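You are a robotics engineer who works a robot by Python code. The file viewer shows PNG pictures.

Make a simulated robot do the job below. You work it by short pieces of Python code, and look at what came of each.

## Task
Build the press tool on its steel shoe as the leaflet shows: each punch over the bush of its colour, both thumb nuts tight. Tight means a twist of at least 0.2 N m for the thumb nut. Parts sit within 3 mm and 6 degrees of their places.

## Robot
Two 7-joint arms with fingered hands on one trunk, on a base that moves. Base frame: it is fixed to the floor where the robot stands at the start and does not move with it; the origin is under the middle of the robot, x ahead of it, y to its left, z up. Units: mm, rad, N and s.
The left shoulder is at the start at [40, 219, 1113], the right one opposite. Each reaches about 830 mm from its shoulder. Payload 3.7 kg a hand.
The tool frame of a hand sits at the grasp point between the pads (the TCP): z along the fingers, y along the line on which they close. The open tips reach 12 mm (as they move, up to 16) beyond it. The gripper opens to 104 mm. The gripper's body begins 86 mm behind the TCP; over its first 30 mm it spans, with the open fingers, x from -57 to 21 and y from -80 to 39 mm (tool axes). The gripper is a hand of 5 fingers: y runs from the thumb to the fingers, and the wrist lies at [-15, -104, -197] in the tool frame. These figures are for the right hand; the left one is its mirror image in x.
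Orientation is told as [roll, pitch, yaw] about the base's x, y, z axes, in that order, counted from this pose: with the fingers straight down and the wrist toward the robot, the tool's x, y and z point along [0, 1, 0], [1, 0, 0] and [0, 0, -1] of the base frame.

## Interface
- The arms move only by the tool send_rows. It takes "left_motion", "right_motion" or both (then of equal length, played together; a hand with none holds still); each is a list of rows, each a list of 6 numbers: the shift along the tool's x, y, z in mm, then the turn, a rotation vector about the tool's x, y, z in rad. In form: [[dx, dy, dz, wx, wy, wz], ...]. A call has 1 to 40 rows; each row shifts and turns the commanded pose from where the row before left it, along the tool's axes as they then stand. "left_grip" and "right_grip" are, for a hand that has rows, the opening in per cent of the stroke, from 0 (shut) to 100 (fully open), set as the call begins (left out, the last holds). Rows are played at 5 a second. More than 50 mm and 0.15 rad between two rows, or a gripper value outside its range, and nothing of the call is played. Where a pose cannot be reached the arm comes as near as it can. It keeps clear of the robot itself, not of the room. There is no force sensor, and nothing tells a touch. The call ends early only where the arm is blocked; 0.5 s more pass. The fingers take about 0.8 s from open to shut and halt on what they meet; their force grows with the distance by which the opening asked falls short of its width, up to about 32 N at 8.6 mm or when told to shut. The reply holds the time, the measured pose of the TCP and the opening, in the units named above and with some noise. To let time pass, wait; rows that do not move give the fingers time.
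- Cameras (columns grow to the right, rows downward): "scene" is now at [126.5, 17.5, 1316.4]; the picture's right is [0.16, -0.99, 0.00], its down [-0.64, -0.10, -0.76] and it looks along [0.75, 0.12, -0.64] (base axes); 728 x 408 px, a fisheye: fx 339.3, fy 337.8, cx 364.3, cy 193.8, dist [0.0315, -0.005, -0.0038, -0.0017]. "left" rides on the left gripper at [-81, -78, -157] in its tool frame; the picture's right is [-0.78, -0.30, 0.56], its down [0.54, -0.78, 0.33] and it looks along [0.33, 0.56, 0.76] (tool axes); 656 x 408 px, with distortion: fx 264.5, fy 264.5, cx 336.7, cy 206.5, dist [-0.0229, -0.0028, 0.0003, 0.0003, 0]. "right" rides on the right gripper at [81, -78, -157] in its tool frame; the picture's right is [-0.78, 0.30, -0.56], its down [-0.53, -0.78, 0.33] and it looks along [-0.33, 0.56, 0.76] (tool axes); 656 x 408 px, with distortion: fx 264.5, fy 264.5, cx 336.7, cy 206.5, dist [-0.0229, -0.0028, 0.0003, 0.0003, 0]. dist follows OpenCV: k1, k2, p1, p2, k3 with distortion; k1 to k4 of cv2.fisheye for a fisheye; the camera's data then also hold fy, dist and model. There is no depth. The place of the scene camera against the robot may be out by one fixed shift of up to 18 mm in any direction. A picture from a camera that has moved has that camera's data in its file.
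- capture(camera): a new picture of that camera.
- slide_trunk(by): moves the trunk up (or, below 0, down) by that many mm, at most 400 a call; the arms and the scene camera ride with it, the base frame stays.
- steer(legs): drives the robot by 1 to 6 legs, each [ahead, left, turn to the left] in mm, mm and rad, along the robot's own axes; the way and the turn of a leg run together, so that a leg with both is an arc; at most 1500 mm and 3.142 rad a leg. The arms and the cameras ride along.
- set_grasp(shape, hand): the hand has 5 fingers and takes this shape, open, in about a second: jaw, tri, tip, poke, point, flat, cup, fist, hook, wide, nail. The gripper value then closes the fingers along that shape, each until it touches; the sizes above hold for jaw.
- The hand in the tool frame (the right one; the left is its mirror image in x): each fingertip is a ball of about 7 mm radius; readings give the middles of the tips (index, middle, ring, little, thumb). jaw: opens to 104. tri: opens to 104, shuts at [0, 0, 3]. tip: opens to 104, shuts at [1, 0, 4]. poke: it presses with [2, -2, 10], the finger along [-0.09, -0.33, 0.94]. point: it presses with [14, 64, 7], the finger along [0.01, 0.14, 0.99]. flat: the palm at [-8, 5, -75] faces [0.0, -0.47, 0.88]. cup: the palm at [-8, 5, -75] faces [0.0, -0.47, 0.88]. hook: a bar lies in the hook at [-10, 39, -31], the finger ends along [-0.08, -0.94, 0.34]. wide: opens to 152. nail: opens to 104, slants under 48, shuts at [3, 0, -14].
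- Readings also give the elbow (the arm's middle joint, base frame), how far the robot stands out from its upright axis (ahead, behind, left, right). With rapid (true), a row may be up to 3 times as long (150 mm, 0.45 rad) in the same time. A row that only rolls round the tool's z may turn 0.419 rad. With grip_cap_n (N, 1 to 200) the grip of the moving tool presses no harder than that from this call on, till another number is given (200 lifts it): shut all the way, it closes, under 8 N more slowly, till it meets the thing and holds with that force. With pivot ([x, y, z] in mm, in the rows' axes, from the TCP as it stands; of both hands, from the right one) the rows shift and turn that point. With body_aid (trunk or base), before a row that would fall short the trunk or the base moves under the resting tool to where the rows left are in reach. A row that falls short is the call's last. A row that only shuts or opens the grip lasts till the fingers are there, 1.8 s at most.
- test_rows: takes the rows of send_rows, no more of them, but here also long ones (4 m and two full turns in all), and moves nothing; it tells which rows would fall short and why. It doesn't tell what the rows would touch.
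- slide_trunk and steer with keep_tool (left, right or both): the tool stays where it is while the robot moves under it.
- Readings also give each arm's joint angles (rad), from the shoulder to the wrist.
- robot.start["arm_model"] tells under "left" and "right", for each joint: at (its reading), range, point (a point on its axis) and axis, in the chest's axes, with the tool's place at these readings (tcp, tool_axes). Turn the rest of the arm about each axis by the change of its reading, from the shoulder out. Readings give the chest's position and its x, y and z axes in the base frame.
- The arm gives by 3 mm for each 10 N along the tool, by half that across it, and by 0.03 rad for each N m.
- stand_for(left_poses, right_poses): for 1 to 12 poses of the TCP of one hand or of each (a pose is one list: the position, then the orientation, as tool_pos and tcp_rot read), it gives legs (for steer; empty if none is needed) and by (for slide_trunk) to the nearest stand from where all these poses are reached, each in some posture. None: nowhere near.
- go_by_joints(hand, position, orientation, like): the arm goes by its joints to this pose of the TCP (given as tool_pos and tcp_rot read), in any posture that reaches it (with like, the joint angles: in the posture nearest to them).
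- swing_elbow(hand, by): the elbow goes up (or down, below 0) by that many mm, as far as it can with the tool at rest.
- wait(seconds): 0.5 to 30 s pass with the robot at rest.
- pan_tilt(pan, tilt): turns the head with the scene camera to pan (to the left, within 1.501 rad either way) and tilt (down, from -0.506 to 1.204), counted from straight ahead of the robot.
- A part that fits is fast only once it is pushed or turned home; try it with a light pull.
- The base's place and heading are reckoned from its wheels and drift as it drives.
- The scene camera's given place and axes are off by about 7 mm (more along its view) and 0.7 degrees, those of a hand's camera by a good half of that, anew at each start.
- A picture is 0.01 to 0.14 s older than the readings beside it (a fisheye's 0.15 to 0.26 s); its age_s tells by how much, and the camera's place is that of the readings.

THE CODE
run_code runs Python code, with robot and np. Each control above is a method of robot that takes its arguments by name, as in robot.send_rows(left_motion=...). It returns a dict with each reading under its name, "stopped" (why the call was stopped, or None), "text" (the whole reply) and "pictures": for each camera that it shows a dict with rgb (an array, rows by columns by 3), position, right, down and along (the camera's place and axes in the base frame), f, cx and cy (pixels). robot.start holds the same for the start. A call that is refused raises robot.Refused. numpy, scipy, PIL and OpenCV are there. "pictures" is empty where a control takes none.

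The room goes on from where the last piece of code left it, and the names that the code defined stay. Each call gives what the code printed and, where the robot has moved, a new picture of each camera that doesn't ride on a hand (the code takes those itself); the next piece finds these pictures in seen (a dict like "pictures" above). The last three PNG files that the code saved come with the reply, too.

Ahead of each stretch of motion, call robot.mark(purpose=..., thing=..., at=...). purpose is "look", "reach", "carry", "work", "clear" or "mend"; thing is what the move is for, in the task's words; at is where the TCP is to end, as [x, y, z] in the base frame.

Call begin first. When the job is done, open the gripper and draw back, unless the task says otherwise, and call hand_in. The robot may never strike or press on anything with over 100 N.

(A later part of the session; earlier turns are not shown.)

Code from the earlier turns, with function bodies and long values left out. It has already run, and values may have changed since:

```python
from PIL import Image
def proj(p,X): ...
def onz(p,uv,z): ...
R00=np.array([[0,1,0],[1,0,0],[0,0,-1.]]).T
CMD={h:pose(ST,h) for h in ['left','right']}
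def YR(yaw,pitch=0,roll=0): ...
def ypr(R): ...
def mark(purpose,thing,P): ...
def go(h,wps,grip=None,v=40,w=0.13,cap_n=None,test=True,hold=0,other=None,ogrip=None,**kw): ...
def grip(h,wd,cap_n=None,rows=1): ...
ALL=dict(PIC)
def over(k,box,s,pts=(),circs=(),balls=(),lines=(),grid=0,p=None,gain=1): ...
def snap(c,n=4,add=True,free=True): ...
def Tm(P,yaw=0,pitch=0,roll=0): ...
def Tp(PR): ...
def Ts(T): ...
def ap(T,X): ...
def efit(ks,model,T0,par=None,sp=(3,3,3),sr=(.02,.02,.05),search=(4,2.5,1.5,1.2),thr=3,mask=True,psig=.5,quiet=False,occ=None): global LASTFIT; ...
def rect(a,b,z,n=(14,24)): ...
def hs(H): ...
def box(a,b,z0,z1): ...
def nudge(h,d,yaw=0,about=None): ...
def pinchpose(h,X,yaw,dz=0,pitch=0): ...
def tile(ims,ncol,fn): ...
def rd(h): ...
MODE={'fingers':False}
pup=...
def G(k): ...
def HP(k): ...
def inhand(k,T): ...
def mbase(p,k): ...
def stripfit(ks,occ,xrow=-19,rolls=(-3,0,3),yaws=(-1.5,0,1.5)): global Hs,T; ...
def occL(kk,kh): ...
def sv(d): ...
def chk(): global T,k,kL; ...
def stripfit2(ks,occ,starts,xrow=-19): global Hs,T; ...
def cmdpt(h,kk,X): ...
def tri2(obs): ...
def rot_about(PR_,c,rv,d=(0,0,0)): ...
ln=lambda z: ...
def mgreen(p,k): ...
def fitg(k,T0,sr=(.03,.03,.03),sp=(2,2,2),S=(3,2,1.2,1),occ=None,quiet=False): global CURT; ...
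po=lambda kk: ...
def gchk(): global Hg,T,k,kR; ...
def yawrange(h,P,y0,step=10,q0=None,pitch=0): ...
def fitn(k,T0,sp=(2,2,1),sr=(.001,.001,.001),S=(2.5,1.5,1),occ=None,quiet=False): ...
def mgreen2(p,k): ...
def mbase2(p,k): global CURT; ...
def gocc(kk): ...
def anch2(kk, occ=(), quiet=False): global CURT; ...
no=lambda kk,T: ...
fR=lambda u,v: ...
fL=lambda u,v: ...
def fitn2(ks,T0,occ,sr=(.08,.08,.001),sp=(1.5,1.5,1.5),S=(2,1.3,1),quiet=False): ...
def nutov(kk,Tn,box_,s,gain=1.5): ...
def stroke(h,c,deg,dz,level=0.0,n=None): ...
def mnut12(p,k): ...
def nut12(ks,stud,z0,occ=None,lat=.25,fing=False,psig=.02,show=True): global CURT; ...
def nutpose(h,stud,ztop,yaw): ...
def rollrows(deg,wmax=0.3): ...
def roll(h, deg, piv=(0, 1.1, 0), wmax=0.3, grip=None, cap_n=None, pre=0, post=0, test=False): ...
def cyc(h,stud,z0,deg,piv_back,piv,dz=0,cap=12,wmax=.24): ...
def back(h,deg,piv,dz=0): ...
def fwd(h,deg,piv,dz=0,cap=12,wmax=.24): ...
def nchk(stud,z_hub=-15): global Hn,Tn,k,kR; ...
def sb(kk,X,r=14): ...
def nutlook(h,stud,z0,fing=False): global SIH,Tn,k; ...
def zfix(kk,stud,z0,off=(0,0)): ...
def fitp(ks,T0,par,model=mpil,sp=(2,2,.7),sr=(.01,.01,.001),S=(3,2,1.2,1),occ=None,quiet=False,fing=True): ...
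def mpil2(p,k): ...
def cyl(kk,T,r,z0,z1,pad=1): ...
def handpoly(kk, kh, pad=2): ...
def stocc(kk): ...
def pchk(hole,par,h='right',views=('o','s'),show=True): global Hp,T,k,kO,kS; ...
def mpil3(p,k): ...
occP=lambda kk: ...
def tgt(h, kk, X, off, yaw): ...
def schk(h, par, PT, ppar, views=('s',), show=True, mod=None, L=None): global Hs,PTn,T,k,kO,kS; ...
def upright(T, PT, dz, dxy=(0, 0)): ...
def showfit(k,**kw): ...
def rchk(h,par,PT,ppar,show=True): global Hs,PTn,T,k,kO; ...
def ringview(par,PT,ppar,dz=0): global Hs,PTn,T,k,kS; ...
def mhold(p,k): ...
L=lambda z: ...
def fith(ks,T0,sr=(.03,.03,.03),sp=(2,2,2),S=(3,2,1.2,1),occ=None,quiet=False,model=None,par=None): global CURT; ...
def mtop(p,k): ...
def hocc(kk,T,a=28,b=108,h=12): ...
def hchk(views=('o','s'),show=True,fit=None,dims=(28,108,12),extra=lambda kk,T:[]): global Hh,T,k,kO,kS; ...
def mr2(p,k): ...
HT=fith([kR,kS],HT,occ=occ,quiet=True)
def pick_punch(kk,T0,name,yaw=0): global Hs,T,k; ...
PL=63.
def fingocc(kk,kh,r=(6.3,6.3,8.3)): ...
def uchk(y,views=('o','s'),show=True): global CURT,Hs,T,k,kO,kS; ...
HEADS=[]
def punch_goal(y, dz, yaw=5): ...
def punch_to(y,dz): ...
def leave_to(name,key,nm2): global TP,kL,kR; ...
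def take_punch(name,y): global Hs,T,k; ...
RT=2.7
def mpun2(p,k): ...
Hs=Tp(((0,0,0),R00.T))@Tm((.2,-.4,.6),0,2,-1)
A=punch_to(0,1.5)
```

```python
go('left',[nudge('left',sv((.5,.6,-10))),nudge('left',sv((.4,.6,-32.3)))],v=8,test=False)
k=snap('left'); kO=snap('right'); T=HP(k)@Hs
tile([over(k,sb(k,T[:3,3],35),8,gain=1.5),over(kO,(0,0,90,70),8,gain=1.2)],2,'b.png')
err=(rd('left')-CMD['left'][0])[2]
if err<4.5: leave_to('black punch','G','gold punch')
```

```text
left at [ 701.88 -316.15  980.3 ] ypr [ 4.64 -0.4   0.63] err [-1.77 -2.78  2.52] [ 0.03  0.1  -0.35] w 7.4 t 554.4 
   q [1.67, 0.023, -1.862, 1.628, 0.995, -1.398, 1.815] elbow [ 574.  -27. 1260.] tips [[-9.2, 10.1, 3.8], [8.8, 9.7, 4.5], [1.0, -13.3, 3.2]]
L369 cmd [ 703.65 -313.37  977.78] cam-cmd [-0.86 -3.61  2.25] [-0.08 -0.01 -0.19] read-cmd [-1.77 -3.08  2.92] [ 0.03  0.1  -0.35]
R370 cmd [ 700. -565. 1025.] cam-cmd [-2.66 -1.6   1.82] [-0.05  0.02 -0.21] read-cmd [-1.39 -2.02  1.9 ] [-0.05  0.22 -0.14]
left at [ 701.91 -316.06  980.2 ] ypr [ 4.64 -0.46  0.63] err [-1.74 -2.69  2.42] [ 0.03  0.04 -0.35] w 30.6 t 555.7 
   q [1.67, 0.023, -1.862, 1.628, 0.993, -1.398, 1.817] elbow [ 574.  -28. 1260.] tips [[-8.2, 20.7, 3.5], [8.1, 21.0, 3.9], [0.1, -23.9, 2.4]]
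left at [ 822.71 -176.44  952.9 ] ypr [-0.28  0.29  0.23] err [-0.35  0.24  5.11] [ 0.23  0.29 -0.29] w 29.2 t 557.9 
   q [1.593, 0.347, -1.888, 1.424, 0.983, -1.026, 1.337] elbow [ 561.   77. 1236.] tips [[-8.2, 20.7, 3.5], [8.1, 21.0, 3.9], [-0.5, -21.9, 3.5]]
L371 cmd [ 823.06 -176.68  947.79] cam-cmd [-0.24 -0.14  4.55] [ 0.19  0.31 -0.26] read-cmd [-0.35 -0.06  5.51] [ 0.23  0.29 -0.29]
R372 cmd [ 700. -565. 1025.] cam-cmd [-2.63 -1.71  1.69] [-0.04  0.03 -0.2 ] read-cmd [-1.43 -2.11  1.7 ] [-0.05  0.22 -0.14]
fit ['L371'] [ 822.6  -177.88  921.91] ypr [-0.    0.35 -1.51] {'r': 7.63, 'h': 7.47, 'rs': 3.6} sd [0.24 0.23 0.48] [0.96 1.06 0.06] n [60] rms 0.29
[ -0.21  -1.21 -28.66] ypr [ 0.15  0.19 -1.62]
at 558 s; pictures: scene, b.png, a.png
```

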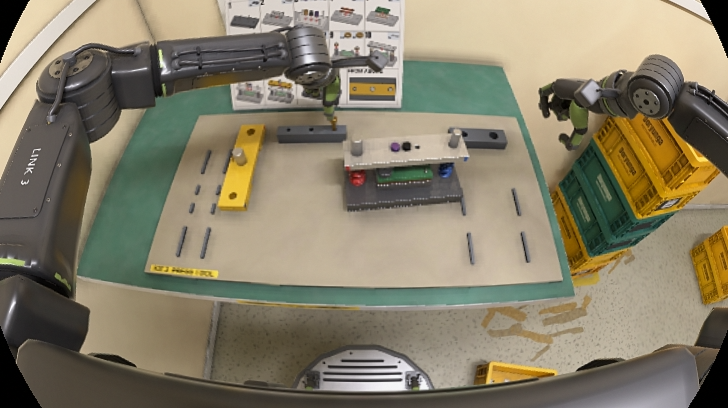

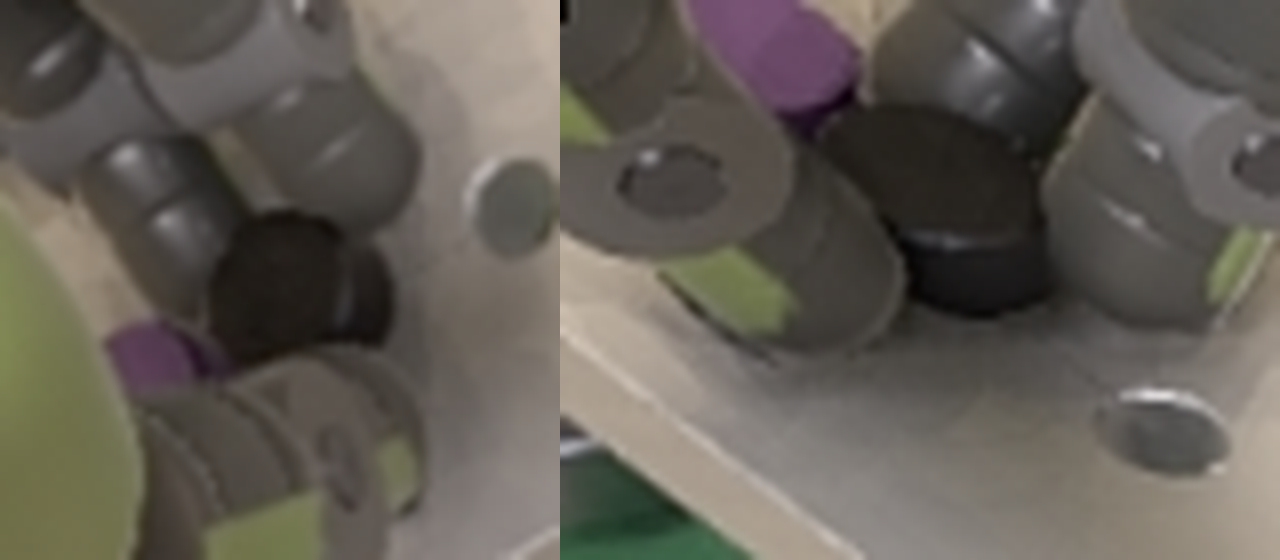

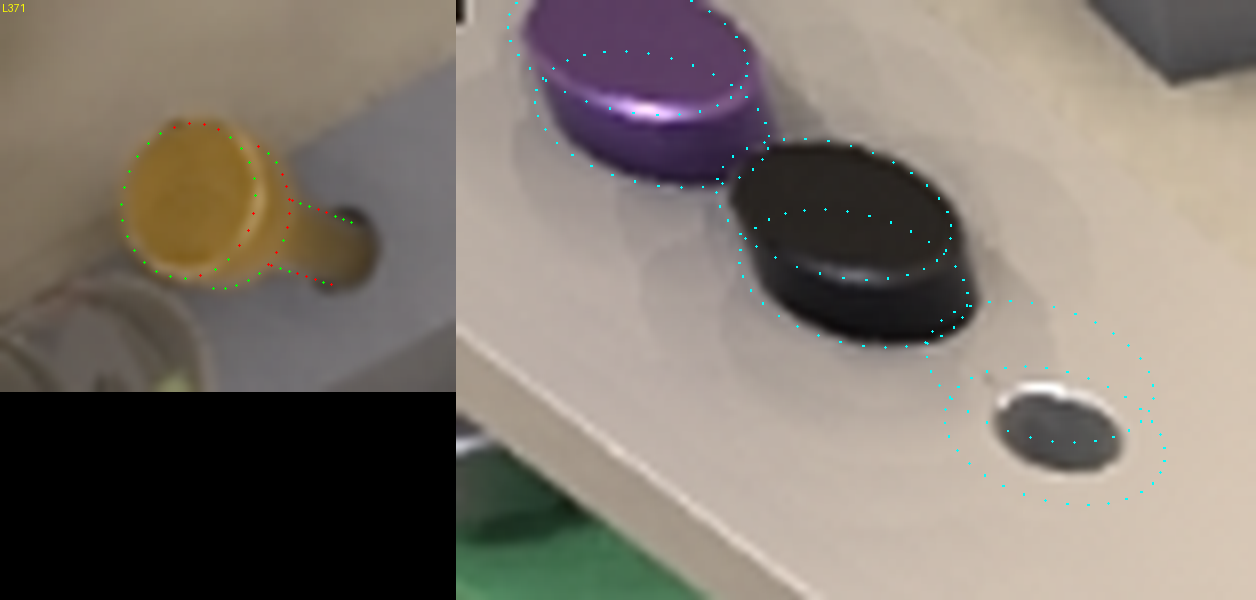

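```python
HEADS.append((HT@Tm((0,0,8)),9,1,-8)); RT=2.0; pup['rs']=3.7
take_punch('gold punch',-20)
```

```text
left at [ 821.42 -178.29  920.6 ] ypr [-0.28  0.29  0.23] err [-0.34 -1.16  1.87] [ 0.23  0.29 -0.29] w 29.2 t 558.9 
   q [1.548, 0.328, -1.922, 1.396, 0.934, -0.984, 1.379] elbow [ 564.   70. 1222.] tips [[-8.2, 20.7, 3.5], [8.1, 21.0, 3.9], [-0.5, -21.9, 3.5]]
L373 cmd [ 821.77 -177.13  918.73] cam-cmd [ 0.95 -2.02  3.39] [ 0.23  0.23 -0.27] read-cmd [-0.34 -1.46  2.27] [ 0.23  0.29 -0.29]
fit ['L373'] [ 822.63 -178.75  922.1 ] ypr [-0.    0.51 -1.01] {'r': 7.64, 'h': 7.47, 'rs': 3.7} sd [0.21 0.21 0.39] [0.66 0.68 0.06] n [60] rms 0.24
[ 0.73 -0.67  1.85] ypr [ 0.15  0.37 -1.14]
left at [ 821.05 -179.22  922.4 ] ypr [-0.28  0.29  0.23] err [-0.72 -2.09  2.84] [ 0.23  0.29 -0.29] w 9.4 t 560.8 
   q [1.548, 0.33, -1.92, 1.398, 0.934, -0.986, 1.377] elbow [ 559.   71. 1222.] tips [[-9.5, 10.1, 3.9], [9.5, 9.6, 3.8], [-0.3, -14.3, 3.1]]
left at [ 821.48 -178.96  967.3 ] ypr [-0.28  0.29  0.23] err [-0.29 -1.83  2.74] [ 0.23  0.29 -0.29] w 7.3 t 562.4 
   q [1.618, 0.354, -1.873, 1.443, 1.004, -1.051, 1.325] elbow [ 565.   78. 1245.] tips [[-9.5, 10.1, 3.9], [9.5, 9.6, 3.8], [-0.3, -14.3, 3.1]]
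L374 cmd [ 821.77 -177.13  964.56] cam-cmd [ 1.71 -1.68  2.84] [ 0.31  0.17 -0.21] read-cmd [-0.29 -2.13  3.14] [ 0.23  0.29 -0.29]
fit ['L374'] [ 822.27 -178.37  967.18] ypr [-0.14  1.07 -0.43] {'r': 7.62, 'h': 7.47, 'rs': 3.7} sd [0.18 0.16 0.2 ] [0.21 0.24 0.06] n [71] rms 0.24
[ 0.16 -0.17  0.97] ypr [-0.01  0.94 -0.57]
at 562 s; pictures: scene, a.png
```

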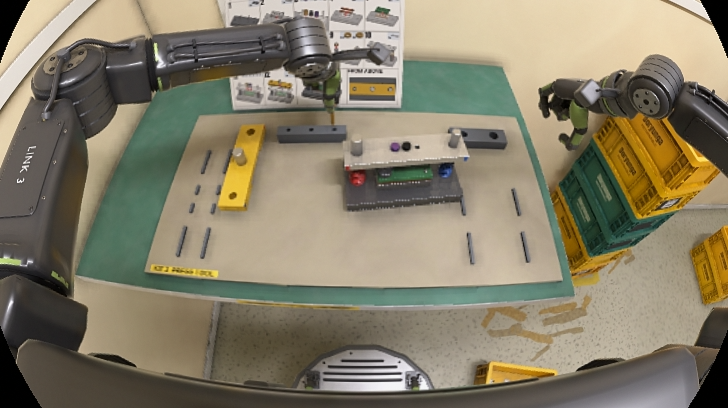

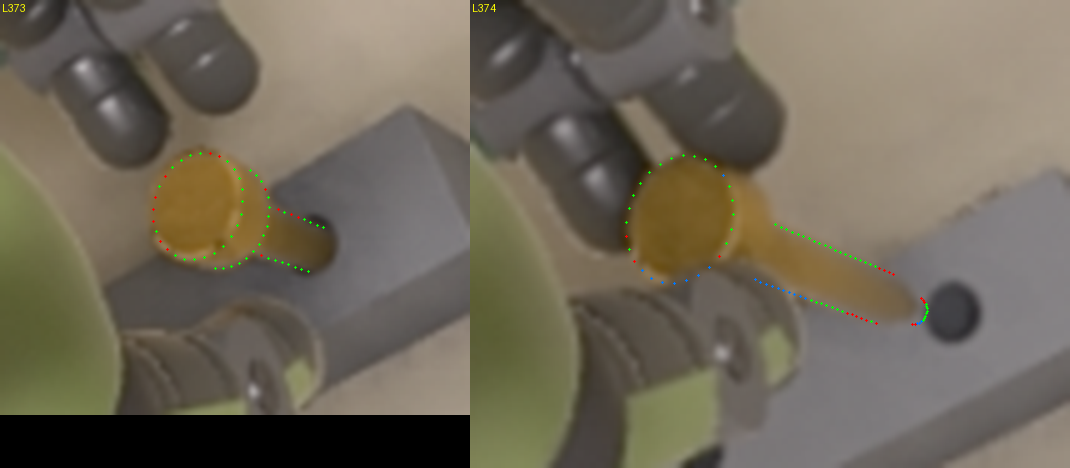

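```python
Pa,Ra=punch_goal(-20,7,yaw=-10); Pa=Pa+[.8,1.8,-1.8]; print(Pa,ypr(Ra))
P0,R0=CMD['left']
go('left',[((815,-200,1015),YR(-2)),((775,-290,1050),YR(-7)),(Pa+[18,2,8],Ra),(Pa,Ra)],v=35)
uchk(-20)
```

```text
[ 707.66 -332.27 1034.76] [-10.01  -0.75   0.82]
left at [ 707.24 -334.38 1038.3 ] ypr [-10.2   -0.69   0.63] err [-0.42 -2.11  3.54] [-0.18  0.09 -0.19] w 7.4 t 564.5 
   q [1.77, 0.066, -1.791, 1.642, 1.079, -1.276, 1.531] elbow [ 567.  -14. 1296.] tips [[-8.8, 8.7, 4.1], [8.1, 8.1, 3.5], [-0.3, -14.3, 3.1]]
L375 cmd [ 707.66 -332.27 1034.76] cam-cmd [ 0.09 -3.75  2.67] [-0.26  0.11 -0.08] read-cmd [-0.42 -2.41  3.94] [-0.18  0.09 -0.19]
R376 cmd [ 700. -565. 1025.] cam-cmd [-2.37 -1.23  1.67] [-0.06  0.06 -0.2 ] read-cmd [-1.15 -1.68  1.8 ] [-0.05  0.22 -0.14]
picture S377
head [ 2.38  0.17 69.23] tip [ 2.19 -0.6   6.24] in hand [0.33 0.05 0.44] ypr [-0.01  1.11 -1.51]
at 564 s; pictures: scene, a.png
```

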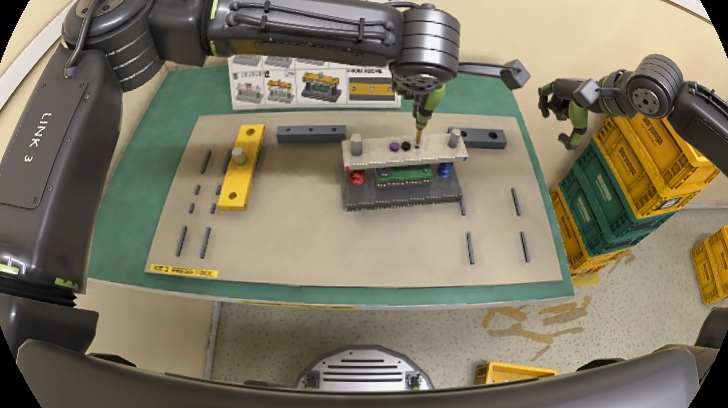

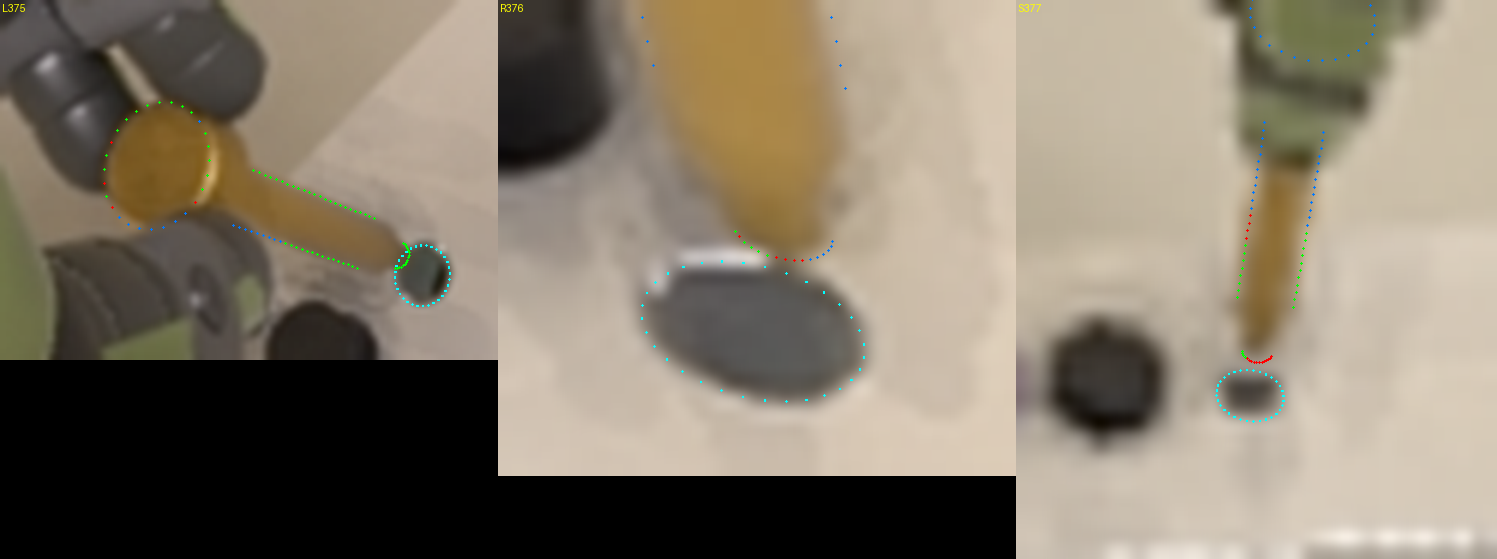

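```python
mark('carry','gold punch',punch_to(-20,-52)[0])
go('left',[nudge('left',sv((-1.7,.4,-4))),nudge('left',sv((-1.7,.4,-10))),nudge('left',sv((-1.7,.4,-26)))],v=4,test=False)
uchk(-20)
```

```text
left at [ 703.69 -333.81 1011.7 ] ypr [-10.2   -0.57   0.63] err [-2.24 -1.77  2.94] [-0.16  0.21 -0.19] w 8.4 t 566.4 
   q [1.719, 0.063, -1.822, 1.651, 1.019, -1.262, 1.567] elbow [ 572.  -14. 1282.] tips [[-9.6, 10.6, 4.1], [9.0, 8.4, 3.5], [-1.0, -14.3, 3.1]]
L378 cmd [ 705.93 -332.04 1008.76] cam-cmd [-2.59 -3.57  2.38] [-0.26  0.23 -0.22] read-cmd [-2.24 -2.07  3.34] [-0.16  0.21 -0.19]
R379 cmd [ 700. -565. 1025.] cam-cmd [-2.41 -1.62  1.68] [-0.05  0.04 -0.21] read-cmd [-1.17 -2.    1.7 ] [-0.05  0.22 -0.14]
picture S380
head [-1.45  0.89 42.83] tip [ -0.9   -1.56 -20.11] in hand [-0.46  0.18  0.62] ypr [ 0.02 -0.09 -3.  ]
at 566 s; pictures: scene, a.png
```

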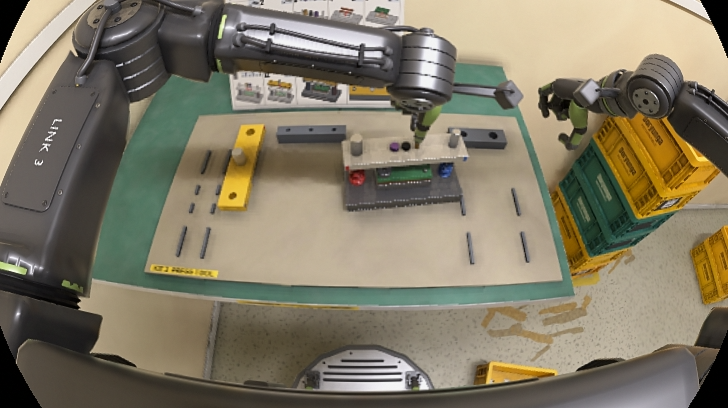

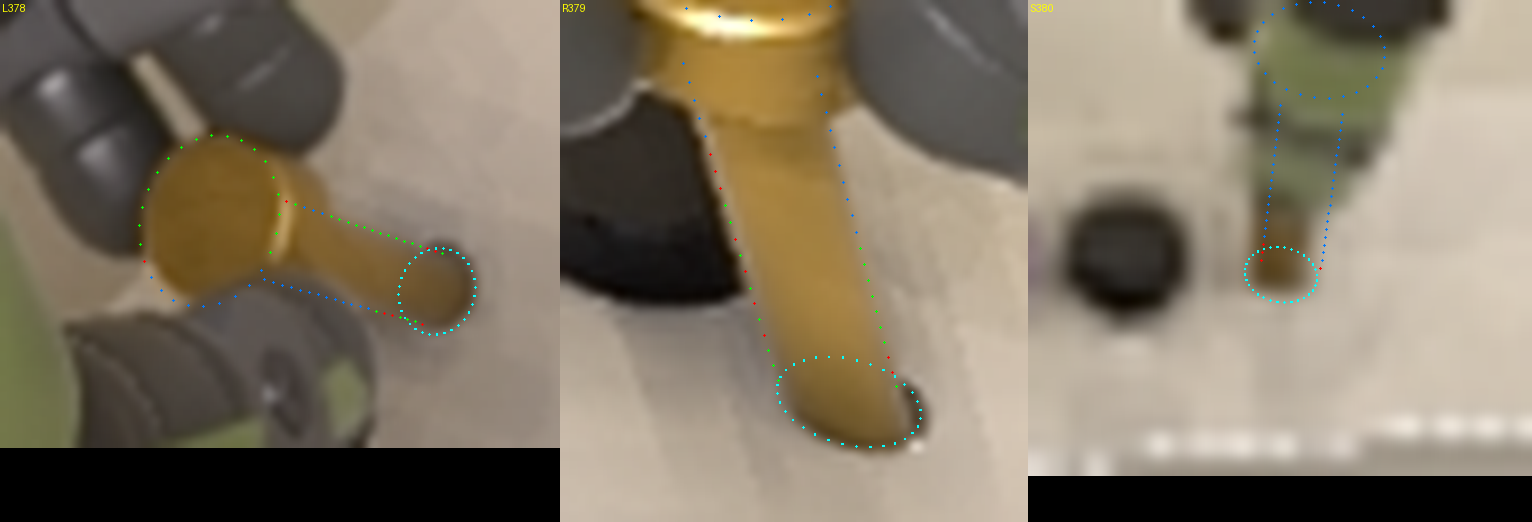

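```python
go('left',[nudge('left',sv((1.0,-.7,-10))),nudge('left',sv((1.1,-.7,-31.0)))],v=8,test=False)
k=snap('left'); kO=snap('right'); T=HP(k)@Hs
ims=[over(k,sb(k,T[:3,3],35),8,gain=1.5),over(kO,(0,0,100,80),7,gain=1.2)]
tile(ims,2,'b.png')
print(sorted(yawrange('left',(748,14,877),-45).keys()))
```

```text
left at [ 704.64 -334.41  980.7 ] ypr [-10.2   -0.57   0.63] err [-2.46 -1.78  2.94] [-0.16  0.21 -0.19] w 7.4 t 567.9 
   q [1.681, 0.047, -1.873, 1.632, 0.972, -1.223, 1.602] elbow [ 575.  -22. 1263.] tips [[-9.6, 10.6, 4.1], [9.0, 8.4, 3.5], [-1.0, -14.3, 3.1]]
L381 cmd [ 707.09 -332.63  977.76] cam-cmd [-1.49 -1.28  2.43] [-0.21  0.24 -0.13] read-cmd [-2.46 -2.08  3.34] [-0.16  0.21 -0.19]
R382 cmd [ 700. -565. 1025.] cam-cmd [-2.46 -1.58  1.7 ] [-0.05  0.03 -0.21] read-cmd [-1.26 -1.96  1.8 ] [-0.05  0.22 -0.14]
[-145, -135, -125, -115, -105, -95, -85, -75, -65, -55, -45, -35, -25, -15, -5, 5, 15, 25, 35, 45, 55, 65, 75, 85, 95, 105, 115, 125, 135, 145]
at 568 s; pictures: scene, b.png
```

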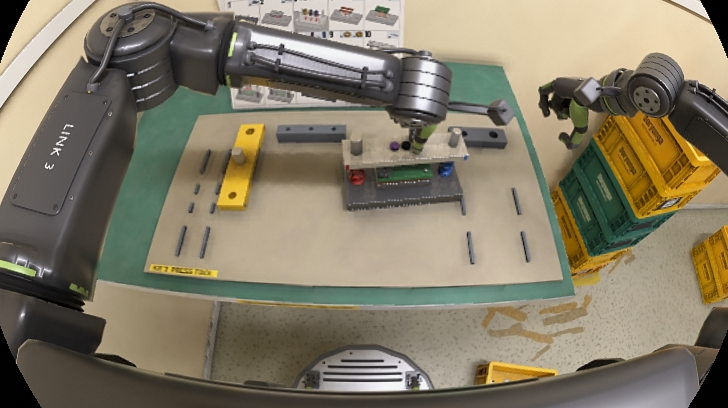

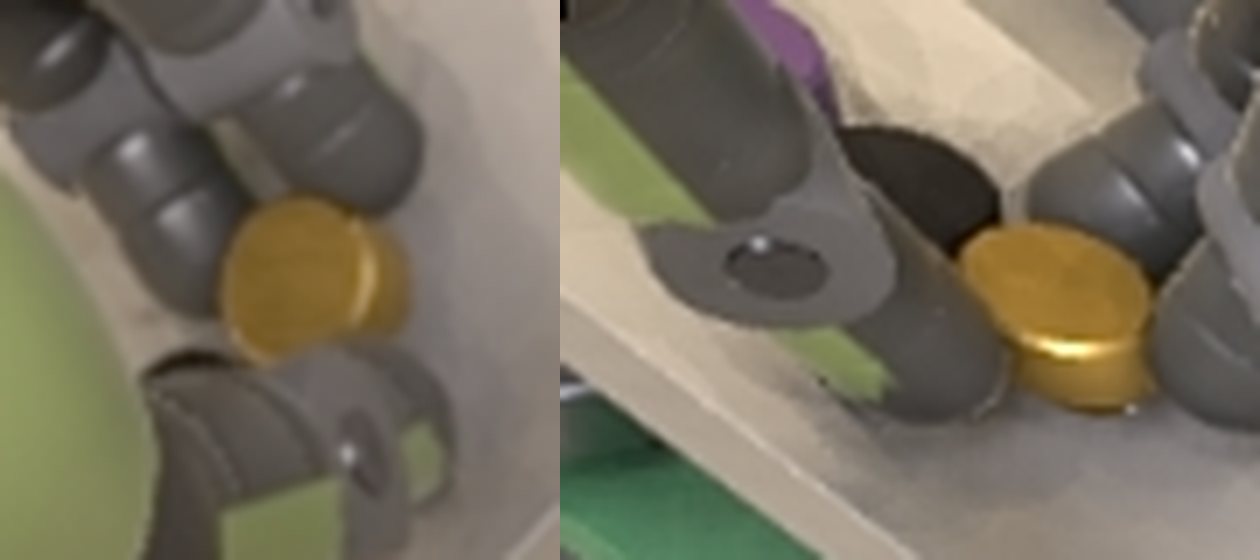

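```python
P0,R0=CMD['left']
mark('clear','gold punch',P0+[0,0,30])
grip('left',28,rows=1)
go('left',[(P0+[0,0,24],R0)],v=24,test=False)
Pl,Rl=pinchpose('left',(748,14,942),-90.7)
mark('reach','yellow top plate',Pl)
go('left',[((715,-295,1034),YR(-18)),((730,-170,1036),YR(-45)),((745,-20,1000),YR(-80)),(Pl,Rl)],grip=74)
kL=snap('left'); kR=snap('right'); kS=snap('scene',6,add=False)
ALL[kR]['corr']=ALL['R379']['corr']
tile([Image.fromarray(ALL[kL]['rgb']).resize((984,612)),over(kR,(0,0,100,75),7,gain=1.1,circs=[(ap(HT,(0,y,z)),7.8) for y in (20,0,-20) for z in (0,7.6)])],2,'a.png')
```

```text
left at [ 704.67 -334.32  980.8 ] ypr [-10.2   -0.57   0.63] err [-2.42 -1.69  3.04] [-0.16  0.21 -0.19] w 29.7 t 569.2 
   q [1.681, 0.047, -1.871, 1.632, 0.972, -1.223, 1.602] elbow [ 575.  -22. 1263.] tips [[-9.1, 21.2, 3.4], [8.9, 21.0, 4.1], [-0.7, -23.0, 3.0]]
left at [ 705.04 -334.47 1004.7 ] ypr [-10.2   -0.57   0.63] err [-2.05 -1.84  2.94] [-0.16  0.21 -0.19] w 29.7 t 569.9 
   q [1.716, 0.059, -1.833, 1.642, 1.016, -1.25, 1.571] elbow [ 572.  -15. 1278.] tips [[-9.1, 21.2, 3.4], [8.9, 21.0, 4.1], [-0.7, -23.0, 3.0]]
left at [749.43  10.85 942.9 ] ypr [-90.81   0.     0.  ] err [ 0.73 -3.44  0.9 ] [ 0.    0.   -0.11] w 71.4 t 573.4 
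   q [1.401, 0.817, -1.593, 1.178, 2.166, -1.213, -1.395] elbow [ 486.  199. 1193.] tips [[-8.1, 44.5, 3.9], [9.4, 44.6, 4.0], [-0.2, -45.1, 2.3]]
L383 cmd [748.7   14.29 942.  ] cam-cmd [-0.35 -3.37  2.29] [-0.07  0.   -0.01] read-cmd [ 0.73 -3.74  1.3 ] [ 0.    0.   -0.11]
R384 cmd [ 700. -565. 1025.] cam-cmd [-0.57 -2.09  2.24] [-0.2  -0.01 -0.27] read-cmd [-1.   -0.78  3.2 ] [-0.16  0.2  -0.14]
picture S385
at 573 s; pictures: scene, a.png
```

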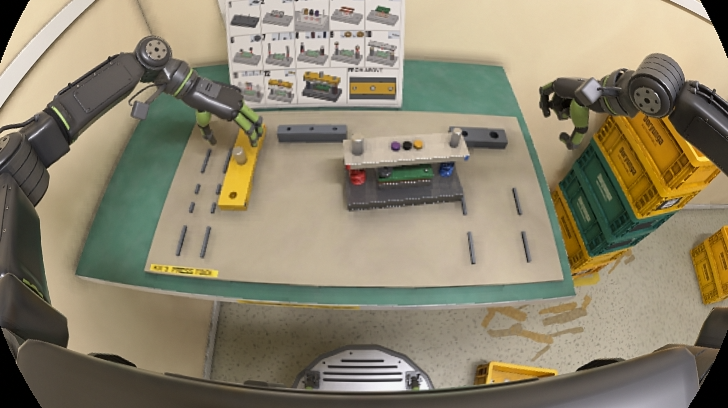

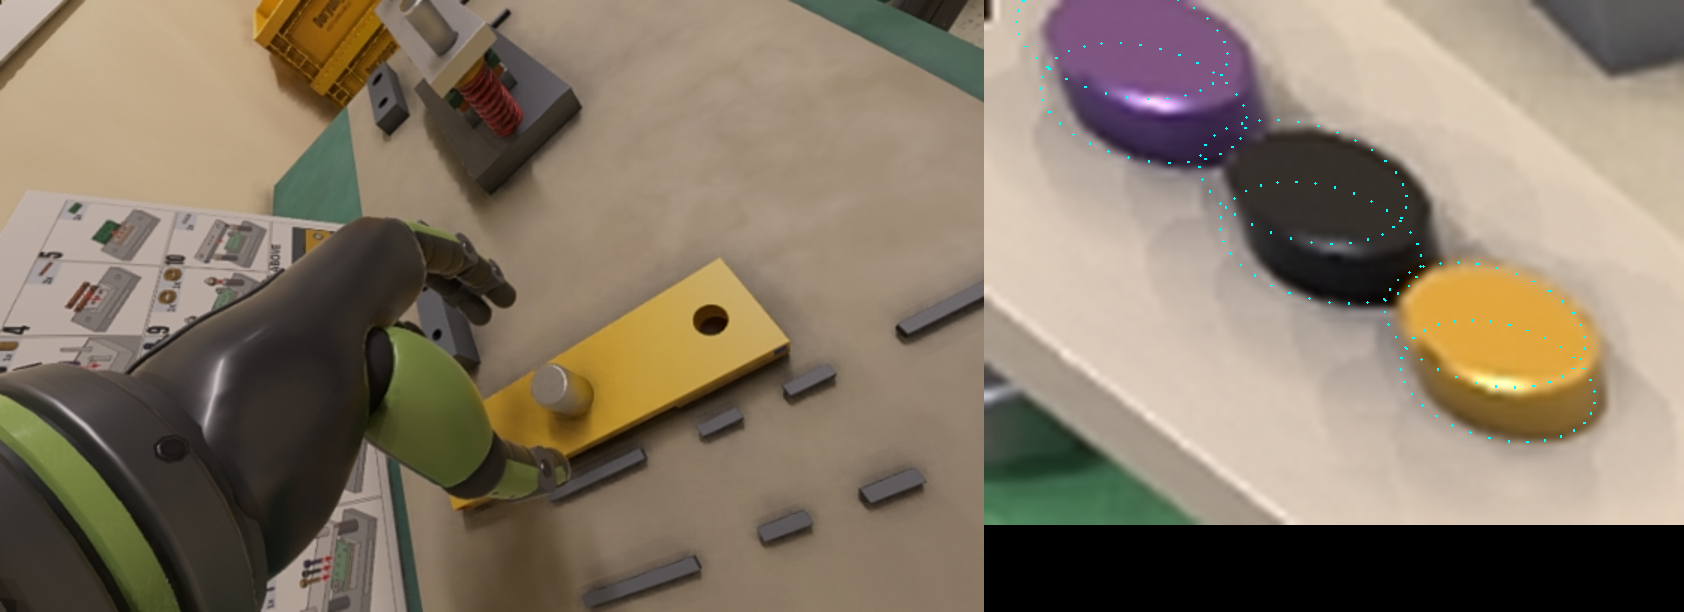

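```python
tile([over(kL,(290,160,540,350),5,gain=1.3,grid=0),over(kL,(240,0,400,135),5,gain=1.5)],1,'a.png')
ims=[]
for kk in ('L337','L316','L351'):
    u=proj(G(kk),ap(Tm((748,14,880),-90.7),box(30,110,0,-21))); bx=(max(0,u[:,0].min()),max(0,u[:,1].min()),min(656,u[:,0].max()),min(408,u[:,1].max()))
    ims.append(over(kk,bx,4,gain=1.3))
tile(ims,3,'b.png')
```

```text
at 573 s; pictures: a.png, b.png
```

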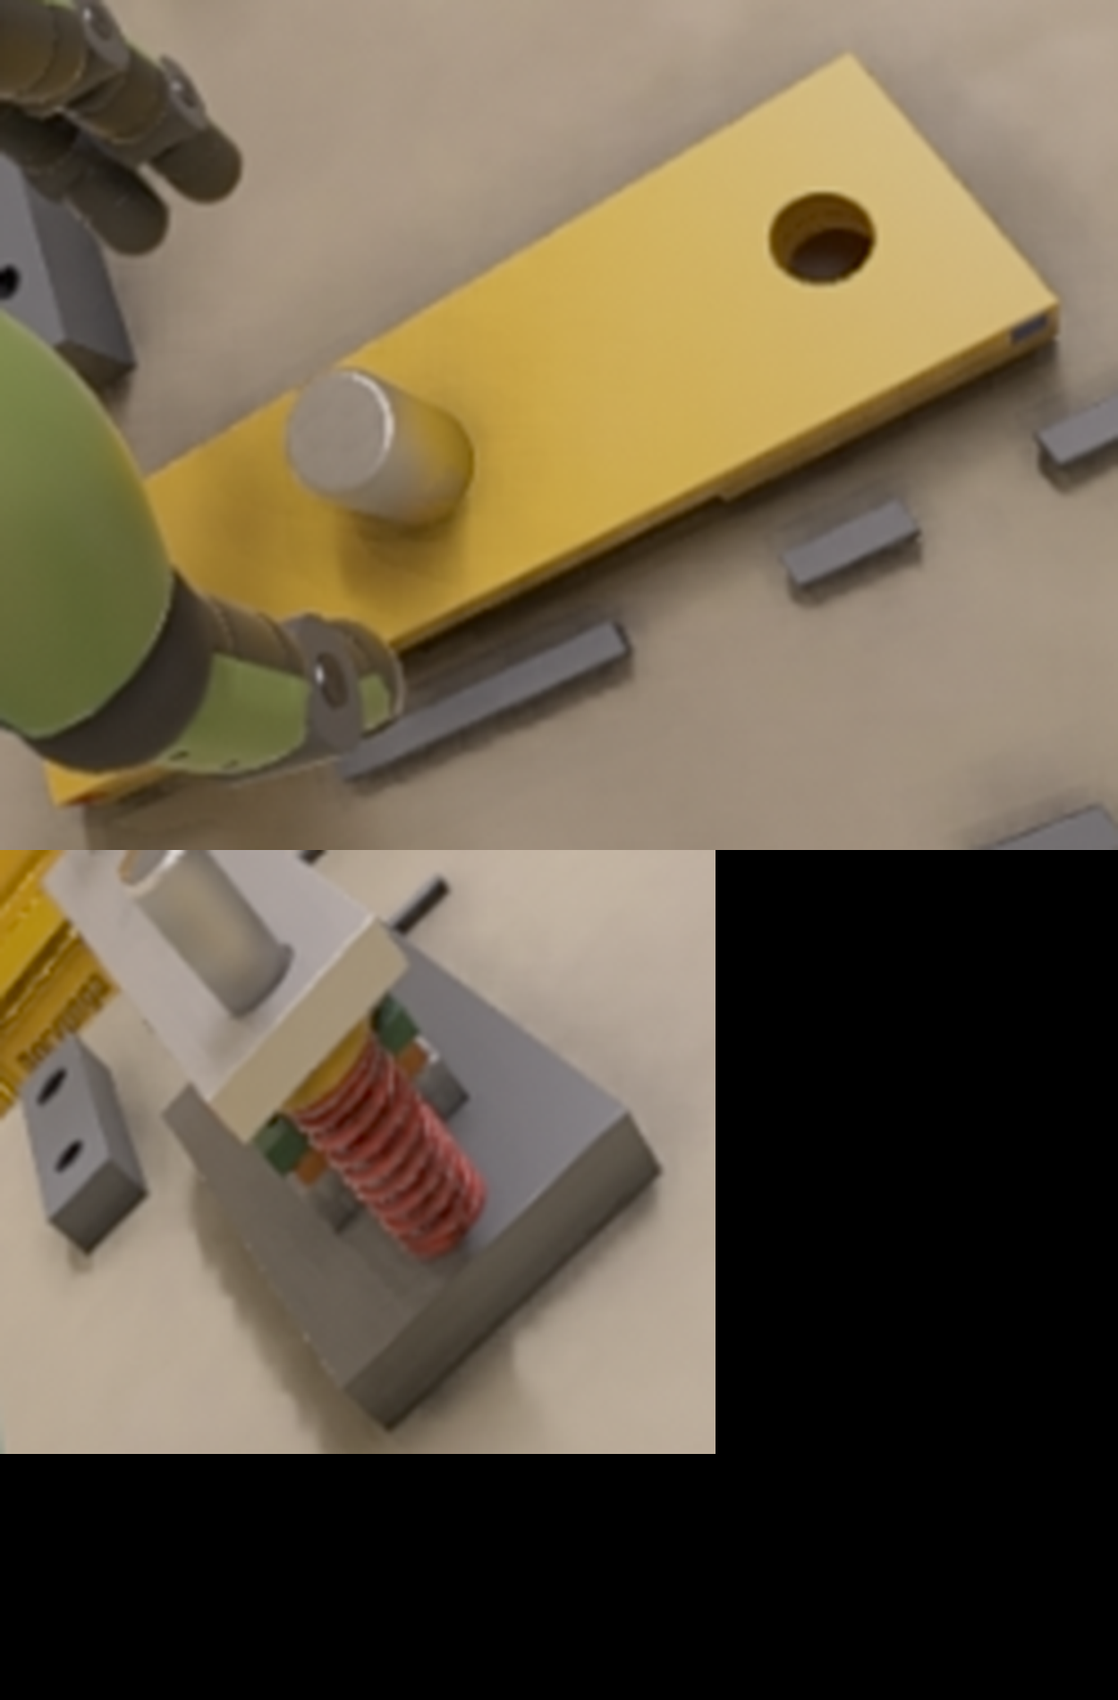

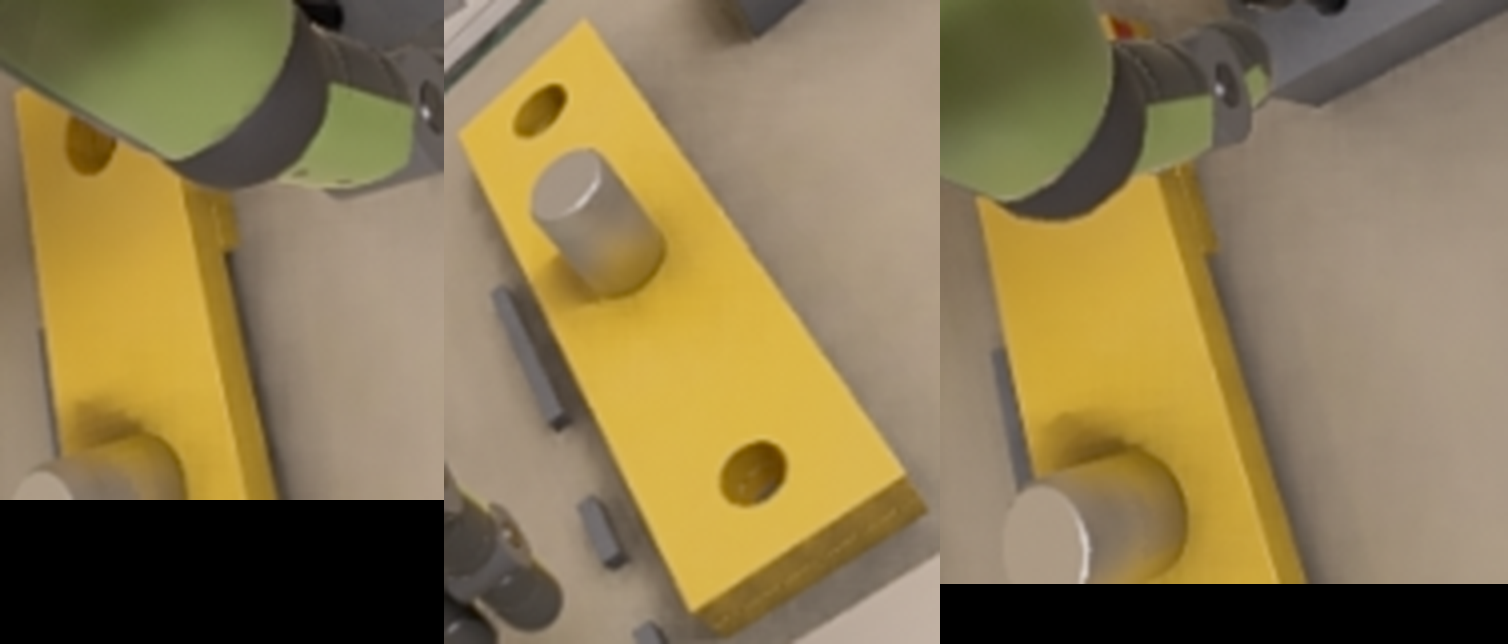

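```python
yop={'a':28.,'b':107.6,'r1':8.4,'r2':10.3,'rs':10.5,'hs':30.}
def myel(p,k):
    a,b=p['a'],p['b']
    return [('c',(0,-85,0),p['r1']),('c',(0,85,0),p['r2'])]+rect(a,b,0,n=(14,50))+[('c',(0,0,p['hs']-.6),p['rs'],'far'),('y',(0,0),p['rs'],4,p['hs']-3,10),('c',(0,0,0),p['rs'],'near')]
YT=Tm((747.6,13.9,880.),-90.7); CURT=YT; MODE['fingers']=True
YT,yp2=efit([kL],myel,YT,yop,sp=(3,3,1.5),sr=(.003,.003,.03),search=(6,4,2.5,1.5,1),psig=1.); MODE['fingers']=False
tile([showfit(kL,size=1200,gain=1.2,pad=30)],1,'a.png')
print(hs(inhand(kL,YT)))
for uv in [(290+610/5,160+635/5),(290+350/5,160+765/5)]: print(np.array(onz(G(kL),[uv],865.3)).ravel())
```

```text
fit ['L383'] [746.77  13.42 879.3 ] ypr [-90.8    0.04   0.12] {'a': 27.82, 'b': 107.69, 'r1': 8.48, 'r2': 10.3, 'rs': 11.88, 'hs': 31.93} sd [0.07 0.11 0.31] [0.16 0.12 0.06] n [172] rms 0.14
[ -1.09  -2.08 -63.66] ypr [-0.06  0.05  0.12]
[736.31  39.63 865.3 ]
[792.16  38.97 865.3 ]
at 573 s; pictures: a.png
```

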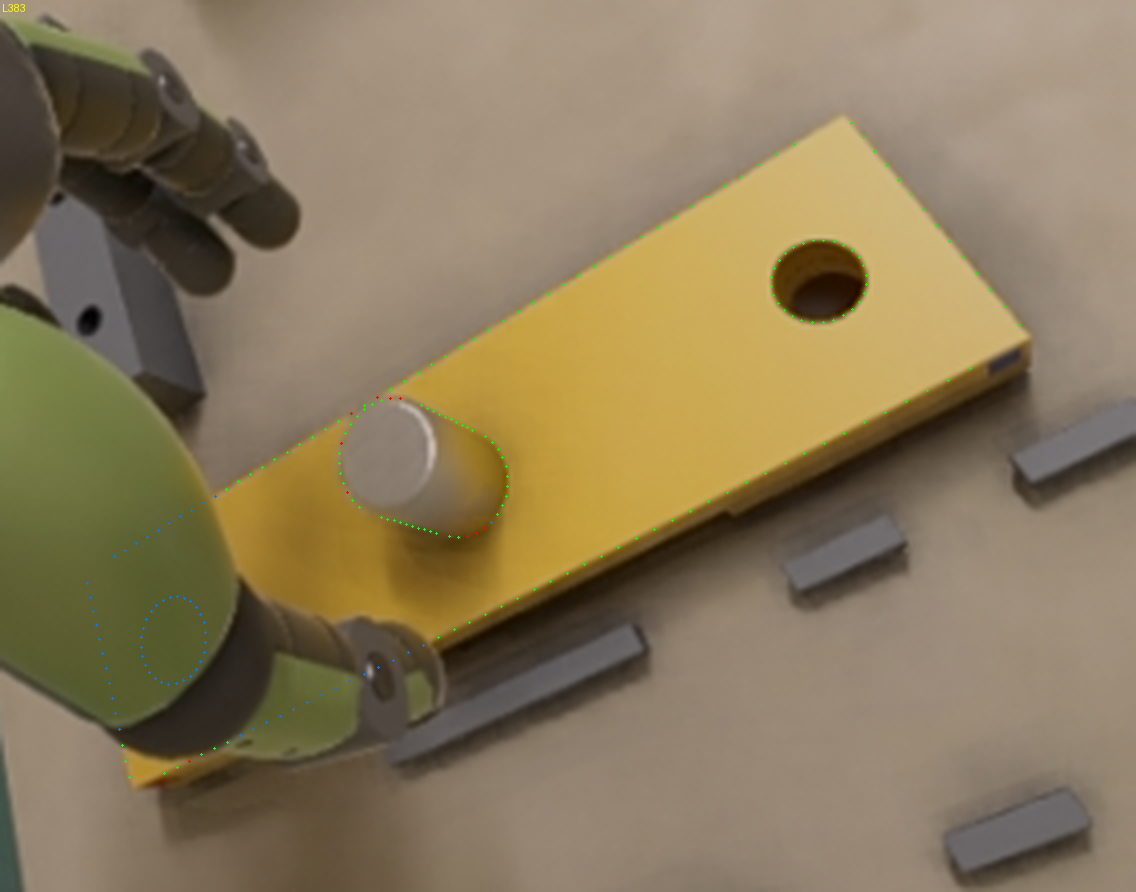

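```python
yop=dict(yp2)
def fity(ks,T0,**kw): return fith(ks,T0,model=myel,par=yop,**kw)
Pg,Rg=tgt('left',kL,YT[:3,3],(1.0,.2,1.6),-90.7); print(Pg)
mark('reach','yellow top plate',Pg)
go('left',[(Pg+[0,0,25],Rg),(Pg,Rg)],v=18)
k=snap('left'); T=fity([k],YT,sr=(.002,.002,.02),sp=(2,2,1),quiet=True); Hh=inhand(k,T); print(hs(Hh))
tile([showfit(k,size=1100,gain=1.2,pad=40)],1,'a.png')
```

```text
[746.45  16.39 876.74]
left at [747.25  12.92 878.9 ] ypr [-90.7   0.    0. ] err [ 0.8  -3.48  2.16] [0. 0. 0.] w 71.4 t 574.8 
   q [1.276, 0.768, -1.595, 1.082, 2.169, -1.14, -1.508] elbow [ 489.  189. 1164.] tips [[-8.1, 44.5, 3.9], [9.4, 44.6, 4.0], [-0.2, -45.1, 2.3]]
L386 cmd [746.45  16.39 876.74] cam-cmd [-0.82 -5.    1.72] [-0.05  0.    0.02] read-cmd [ 0.8  -3.78  2.56] [0. 0. 0.]
[0.55 0.05 0.6 ] ypr [-0.07  0.09  0.22]
at 575 s; pictures: scene, a.png
```

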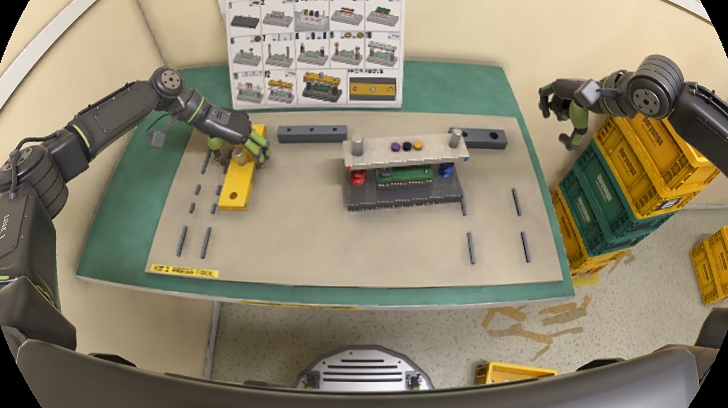

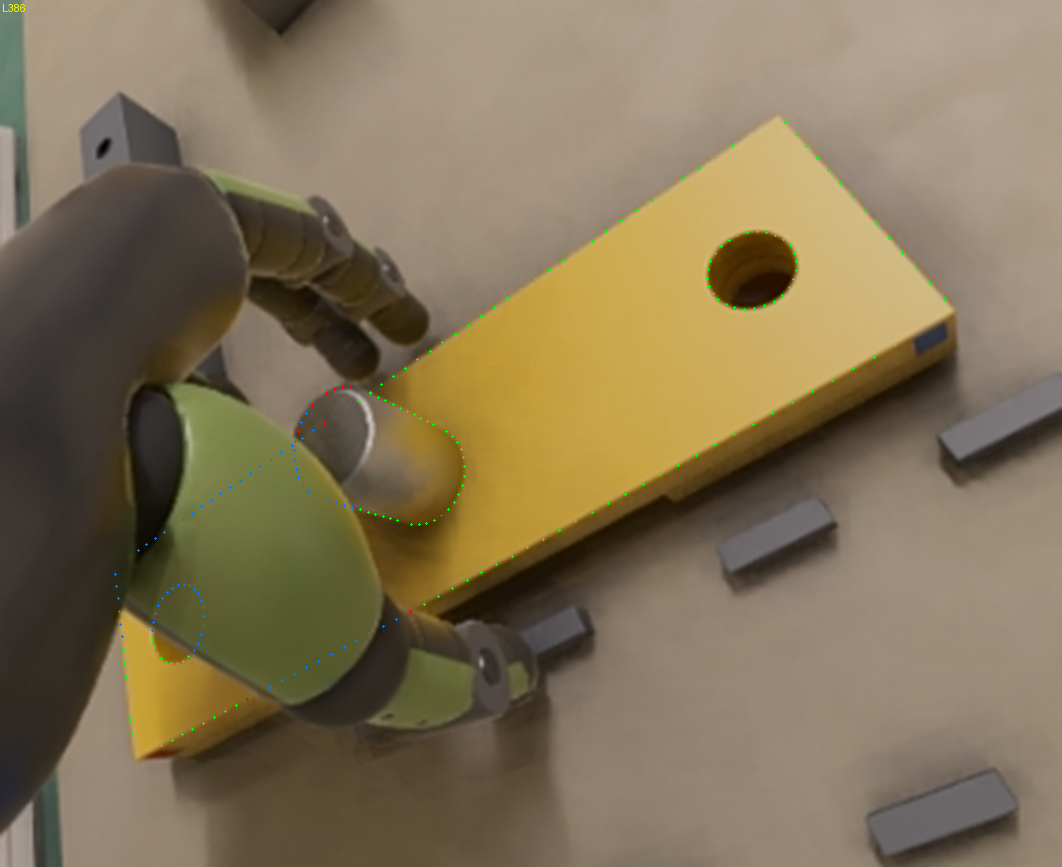

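```python
go('left',[nudge('left',(0,.3,-1.5))],grip=0,cap_n=26,hold=6,test=False)
k=snap('left'); T=fity([k],T,quiet=True); Hh=inhand(k,T); print(hs(Hh))
mark('carry','yellow top plate',(705,-314,1030))
go('left',[nudge('left',(0,0,18))],v=6,test=False)
k=snap('left'); T=fity([k],HP(k)@Hh,S=(6,4,2,1.2,1),sr=(.05,.05,.03),quiet=True); Hh=inhand(k,T); print(hs(Hh))
tile([showfit(k,size=1000,gain=1.2,pad=40)],1,'a.png')
```

```text
left at [746.87  14.9  877.7 ] ypr [-90.87   0.23  -0.06] err [ 0.42 -1.79  2.46] [ 0.23  0.05 -0.17] w 46.0 t 576.7 
   q [1.274, 0.766, -1.595, 1.079, 2.169, -1.141, -1.511] elbow [ 488.  189. 1165.] tips [[-7.6, 32.7, 4.7], [8.2, 33.8, 3.8], [0.5, -30.7, 2.9]]
L387 cmd [746.45  16.69 875.24] cam-cmd [ 1.22 -2.52  2.16] [ 0.07  0.   -0.01] read-cmd [ 0.42 -2.09  2.86] [ 0.23  0.05 -0.17]
[1.56 0.33 1.37] ypr [0.01 0.04 0.26]
left at [746.    15.69 894.6 ] ypr [-90.87   0.11  -0.17] err [-0.45 -1.    1.36] [ 0.12  0.17 -0.17] w 45.3 t 577.9 
   q [1.304, 0.791, -1.585, 1.122, 2.157, -1.161, -1.471] elbow [ 487.  197. 1171.] tips [[-7.6, 32.7, 4.7], [9.6, 33.1, 4.7], [0.5, -30.7, 2.9]]
L388 cmd [746.45  16.69 893.24] cam-cmd [-1.32 -2.96  3.42] [-0.02  0.2  -0.14] read-cmd [-0.45 -1.3   1.76] [ 0.12  0.17 -0.17]
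[1.37 0.12 0.76] ypr [ 0.16 -0.27  1.59]
at 578 s; pictures: scene, a.png
```

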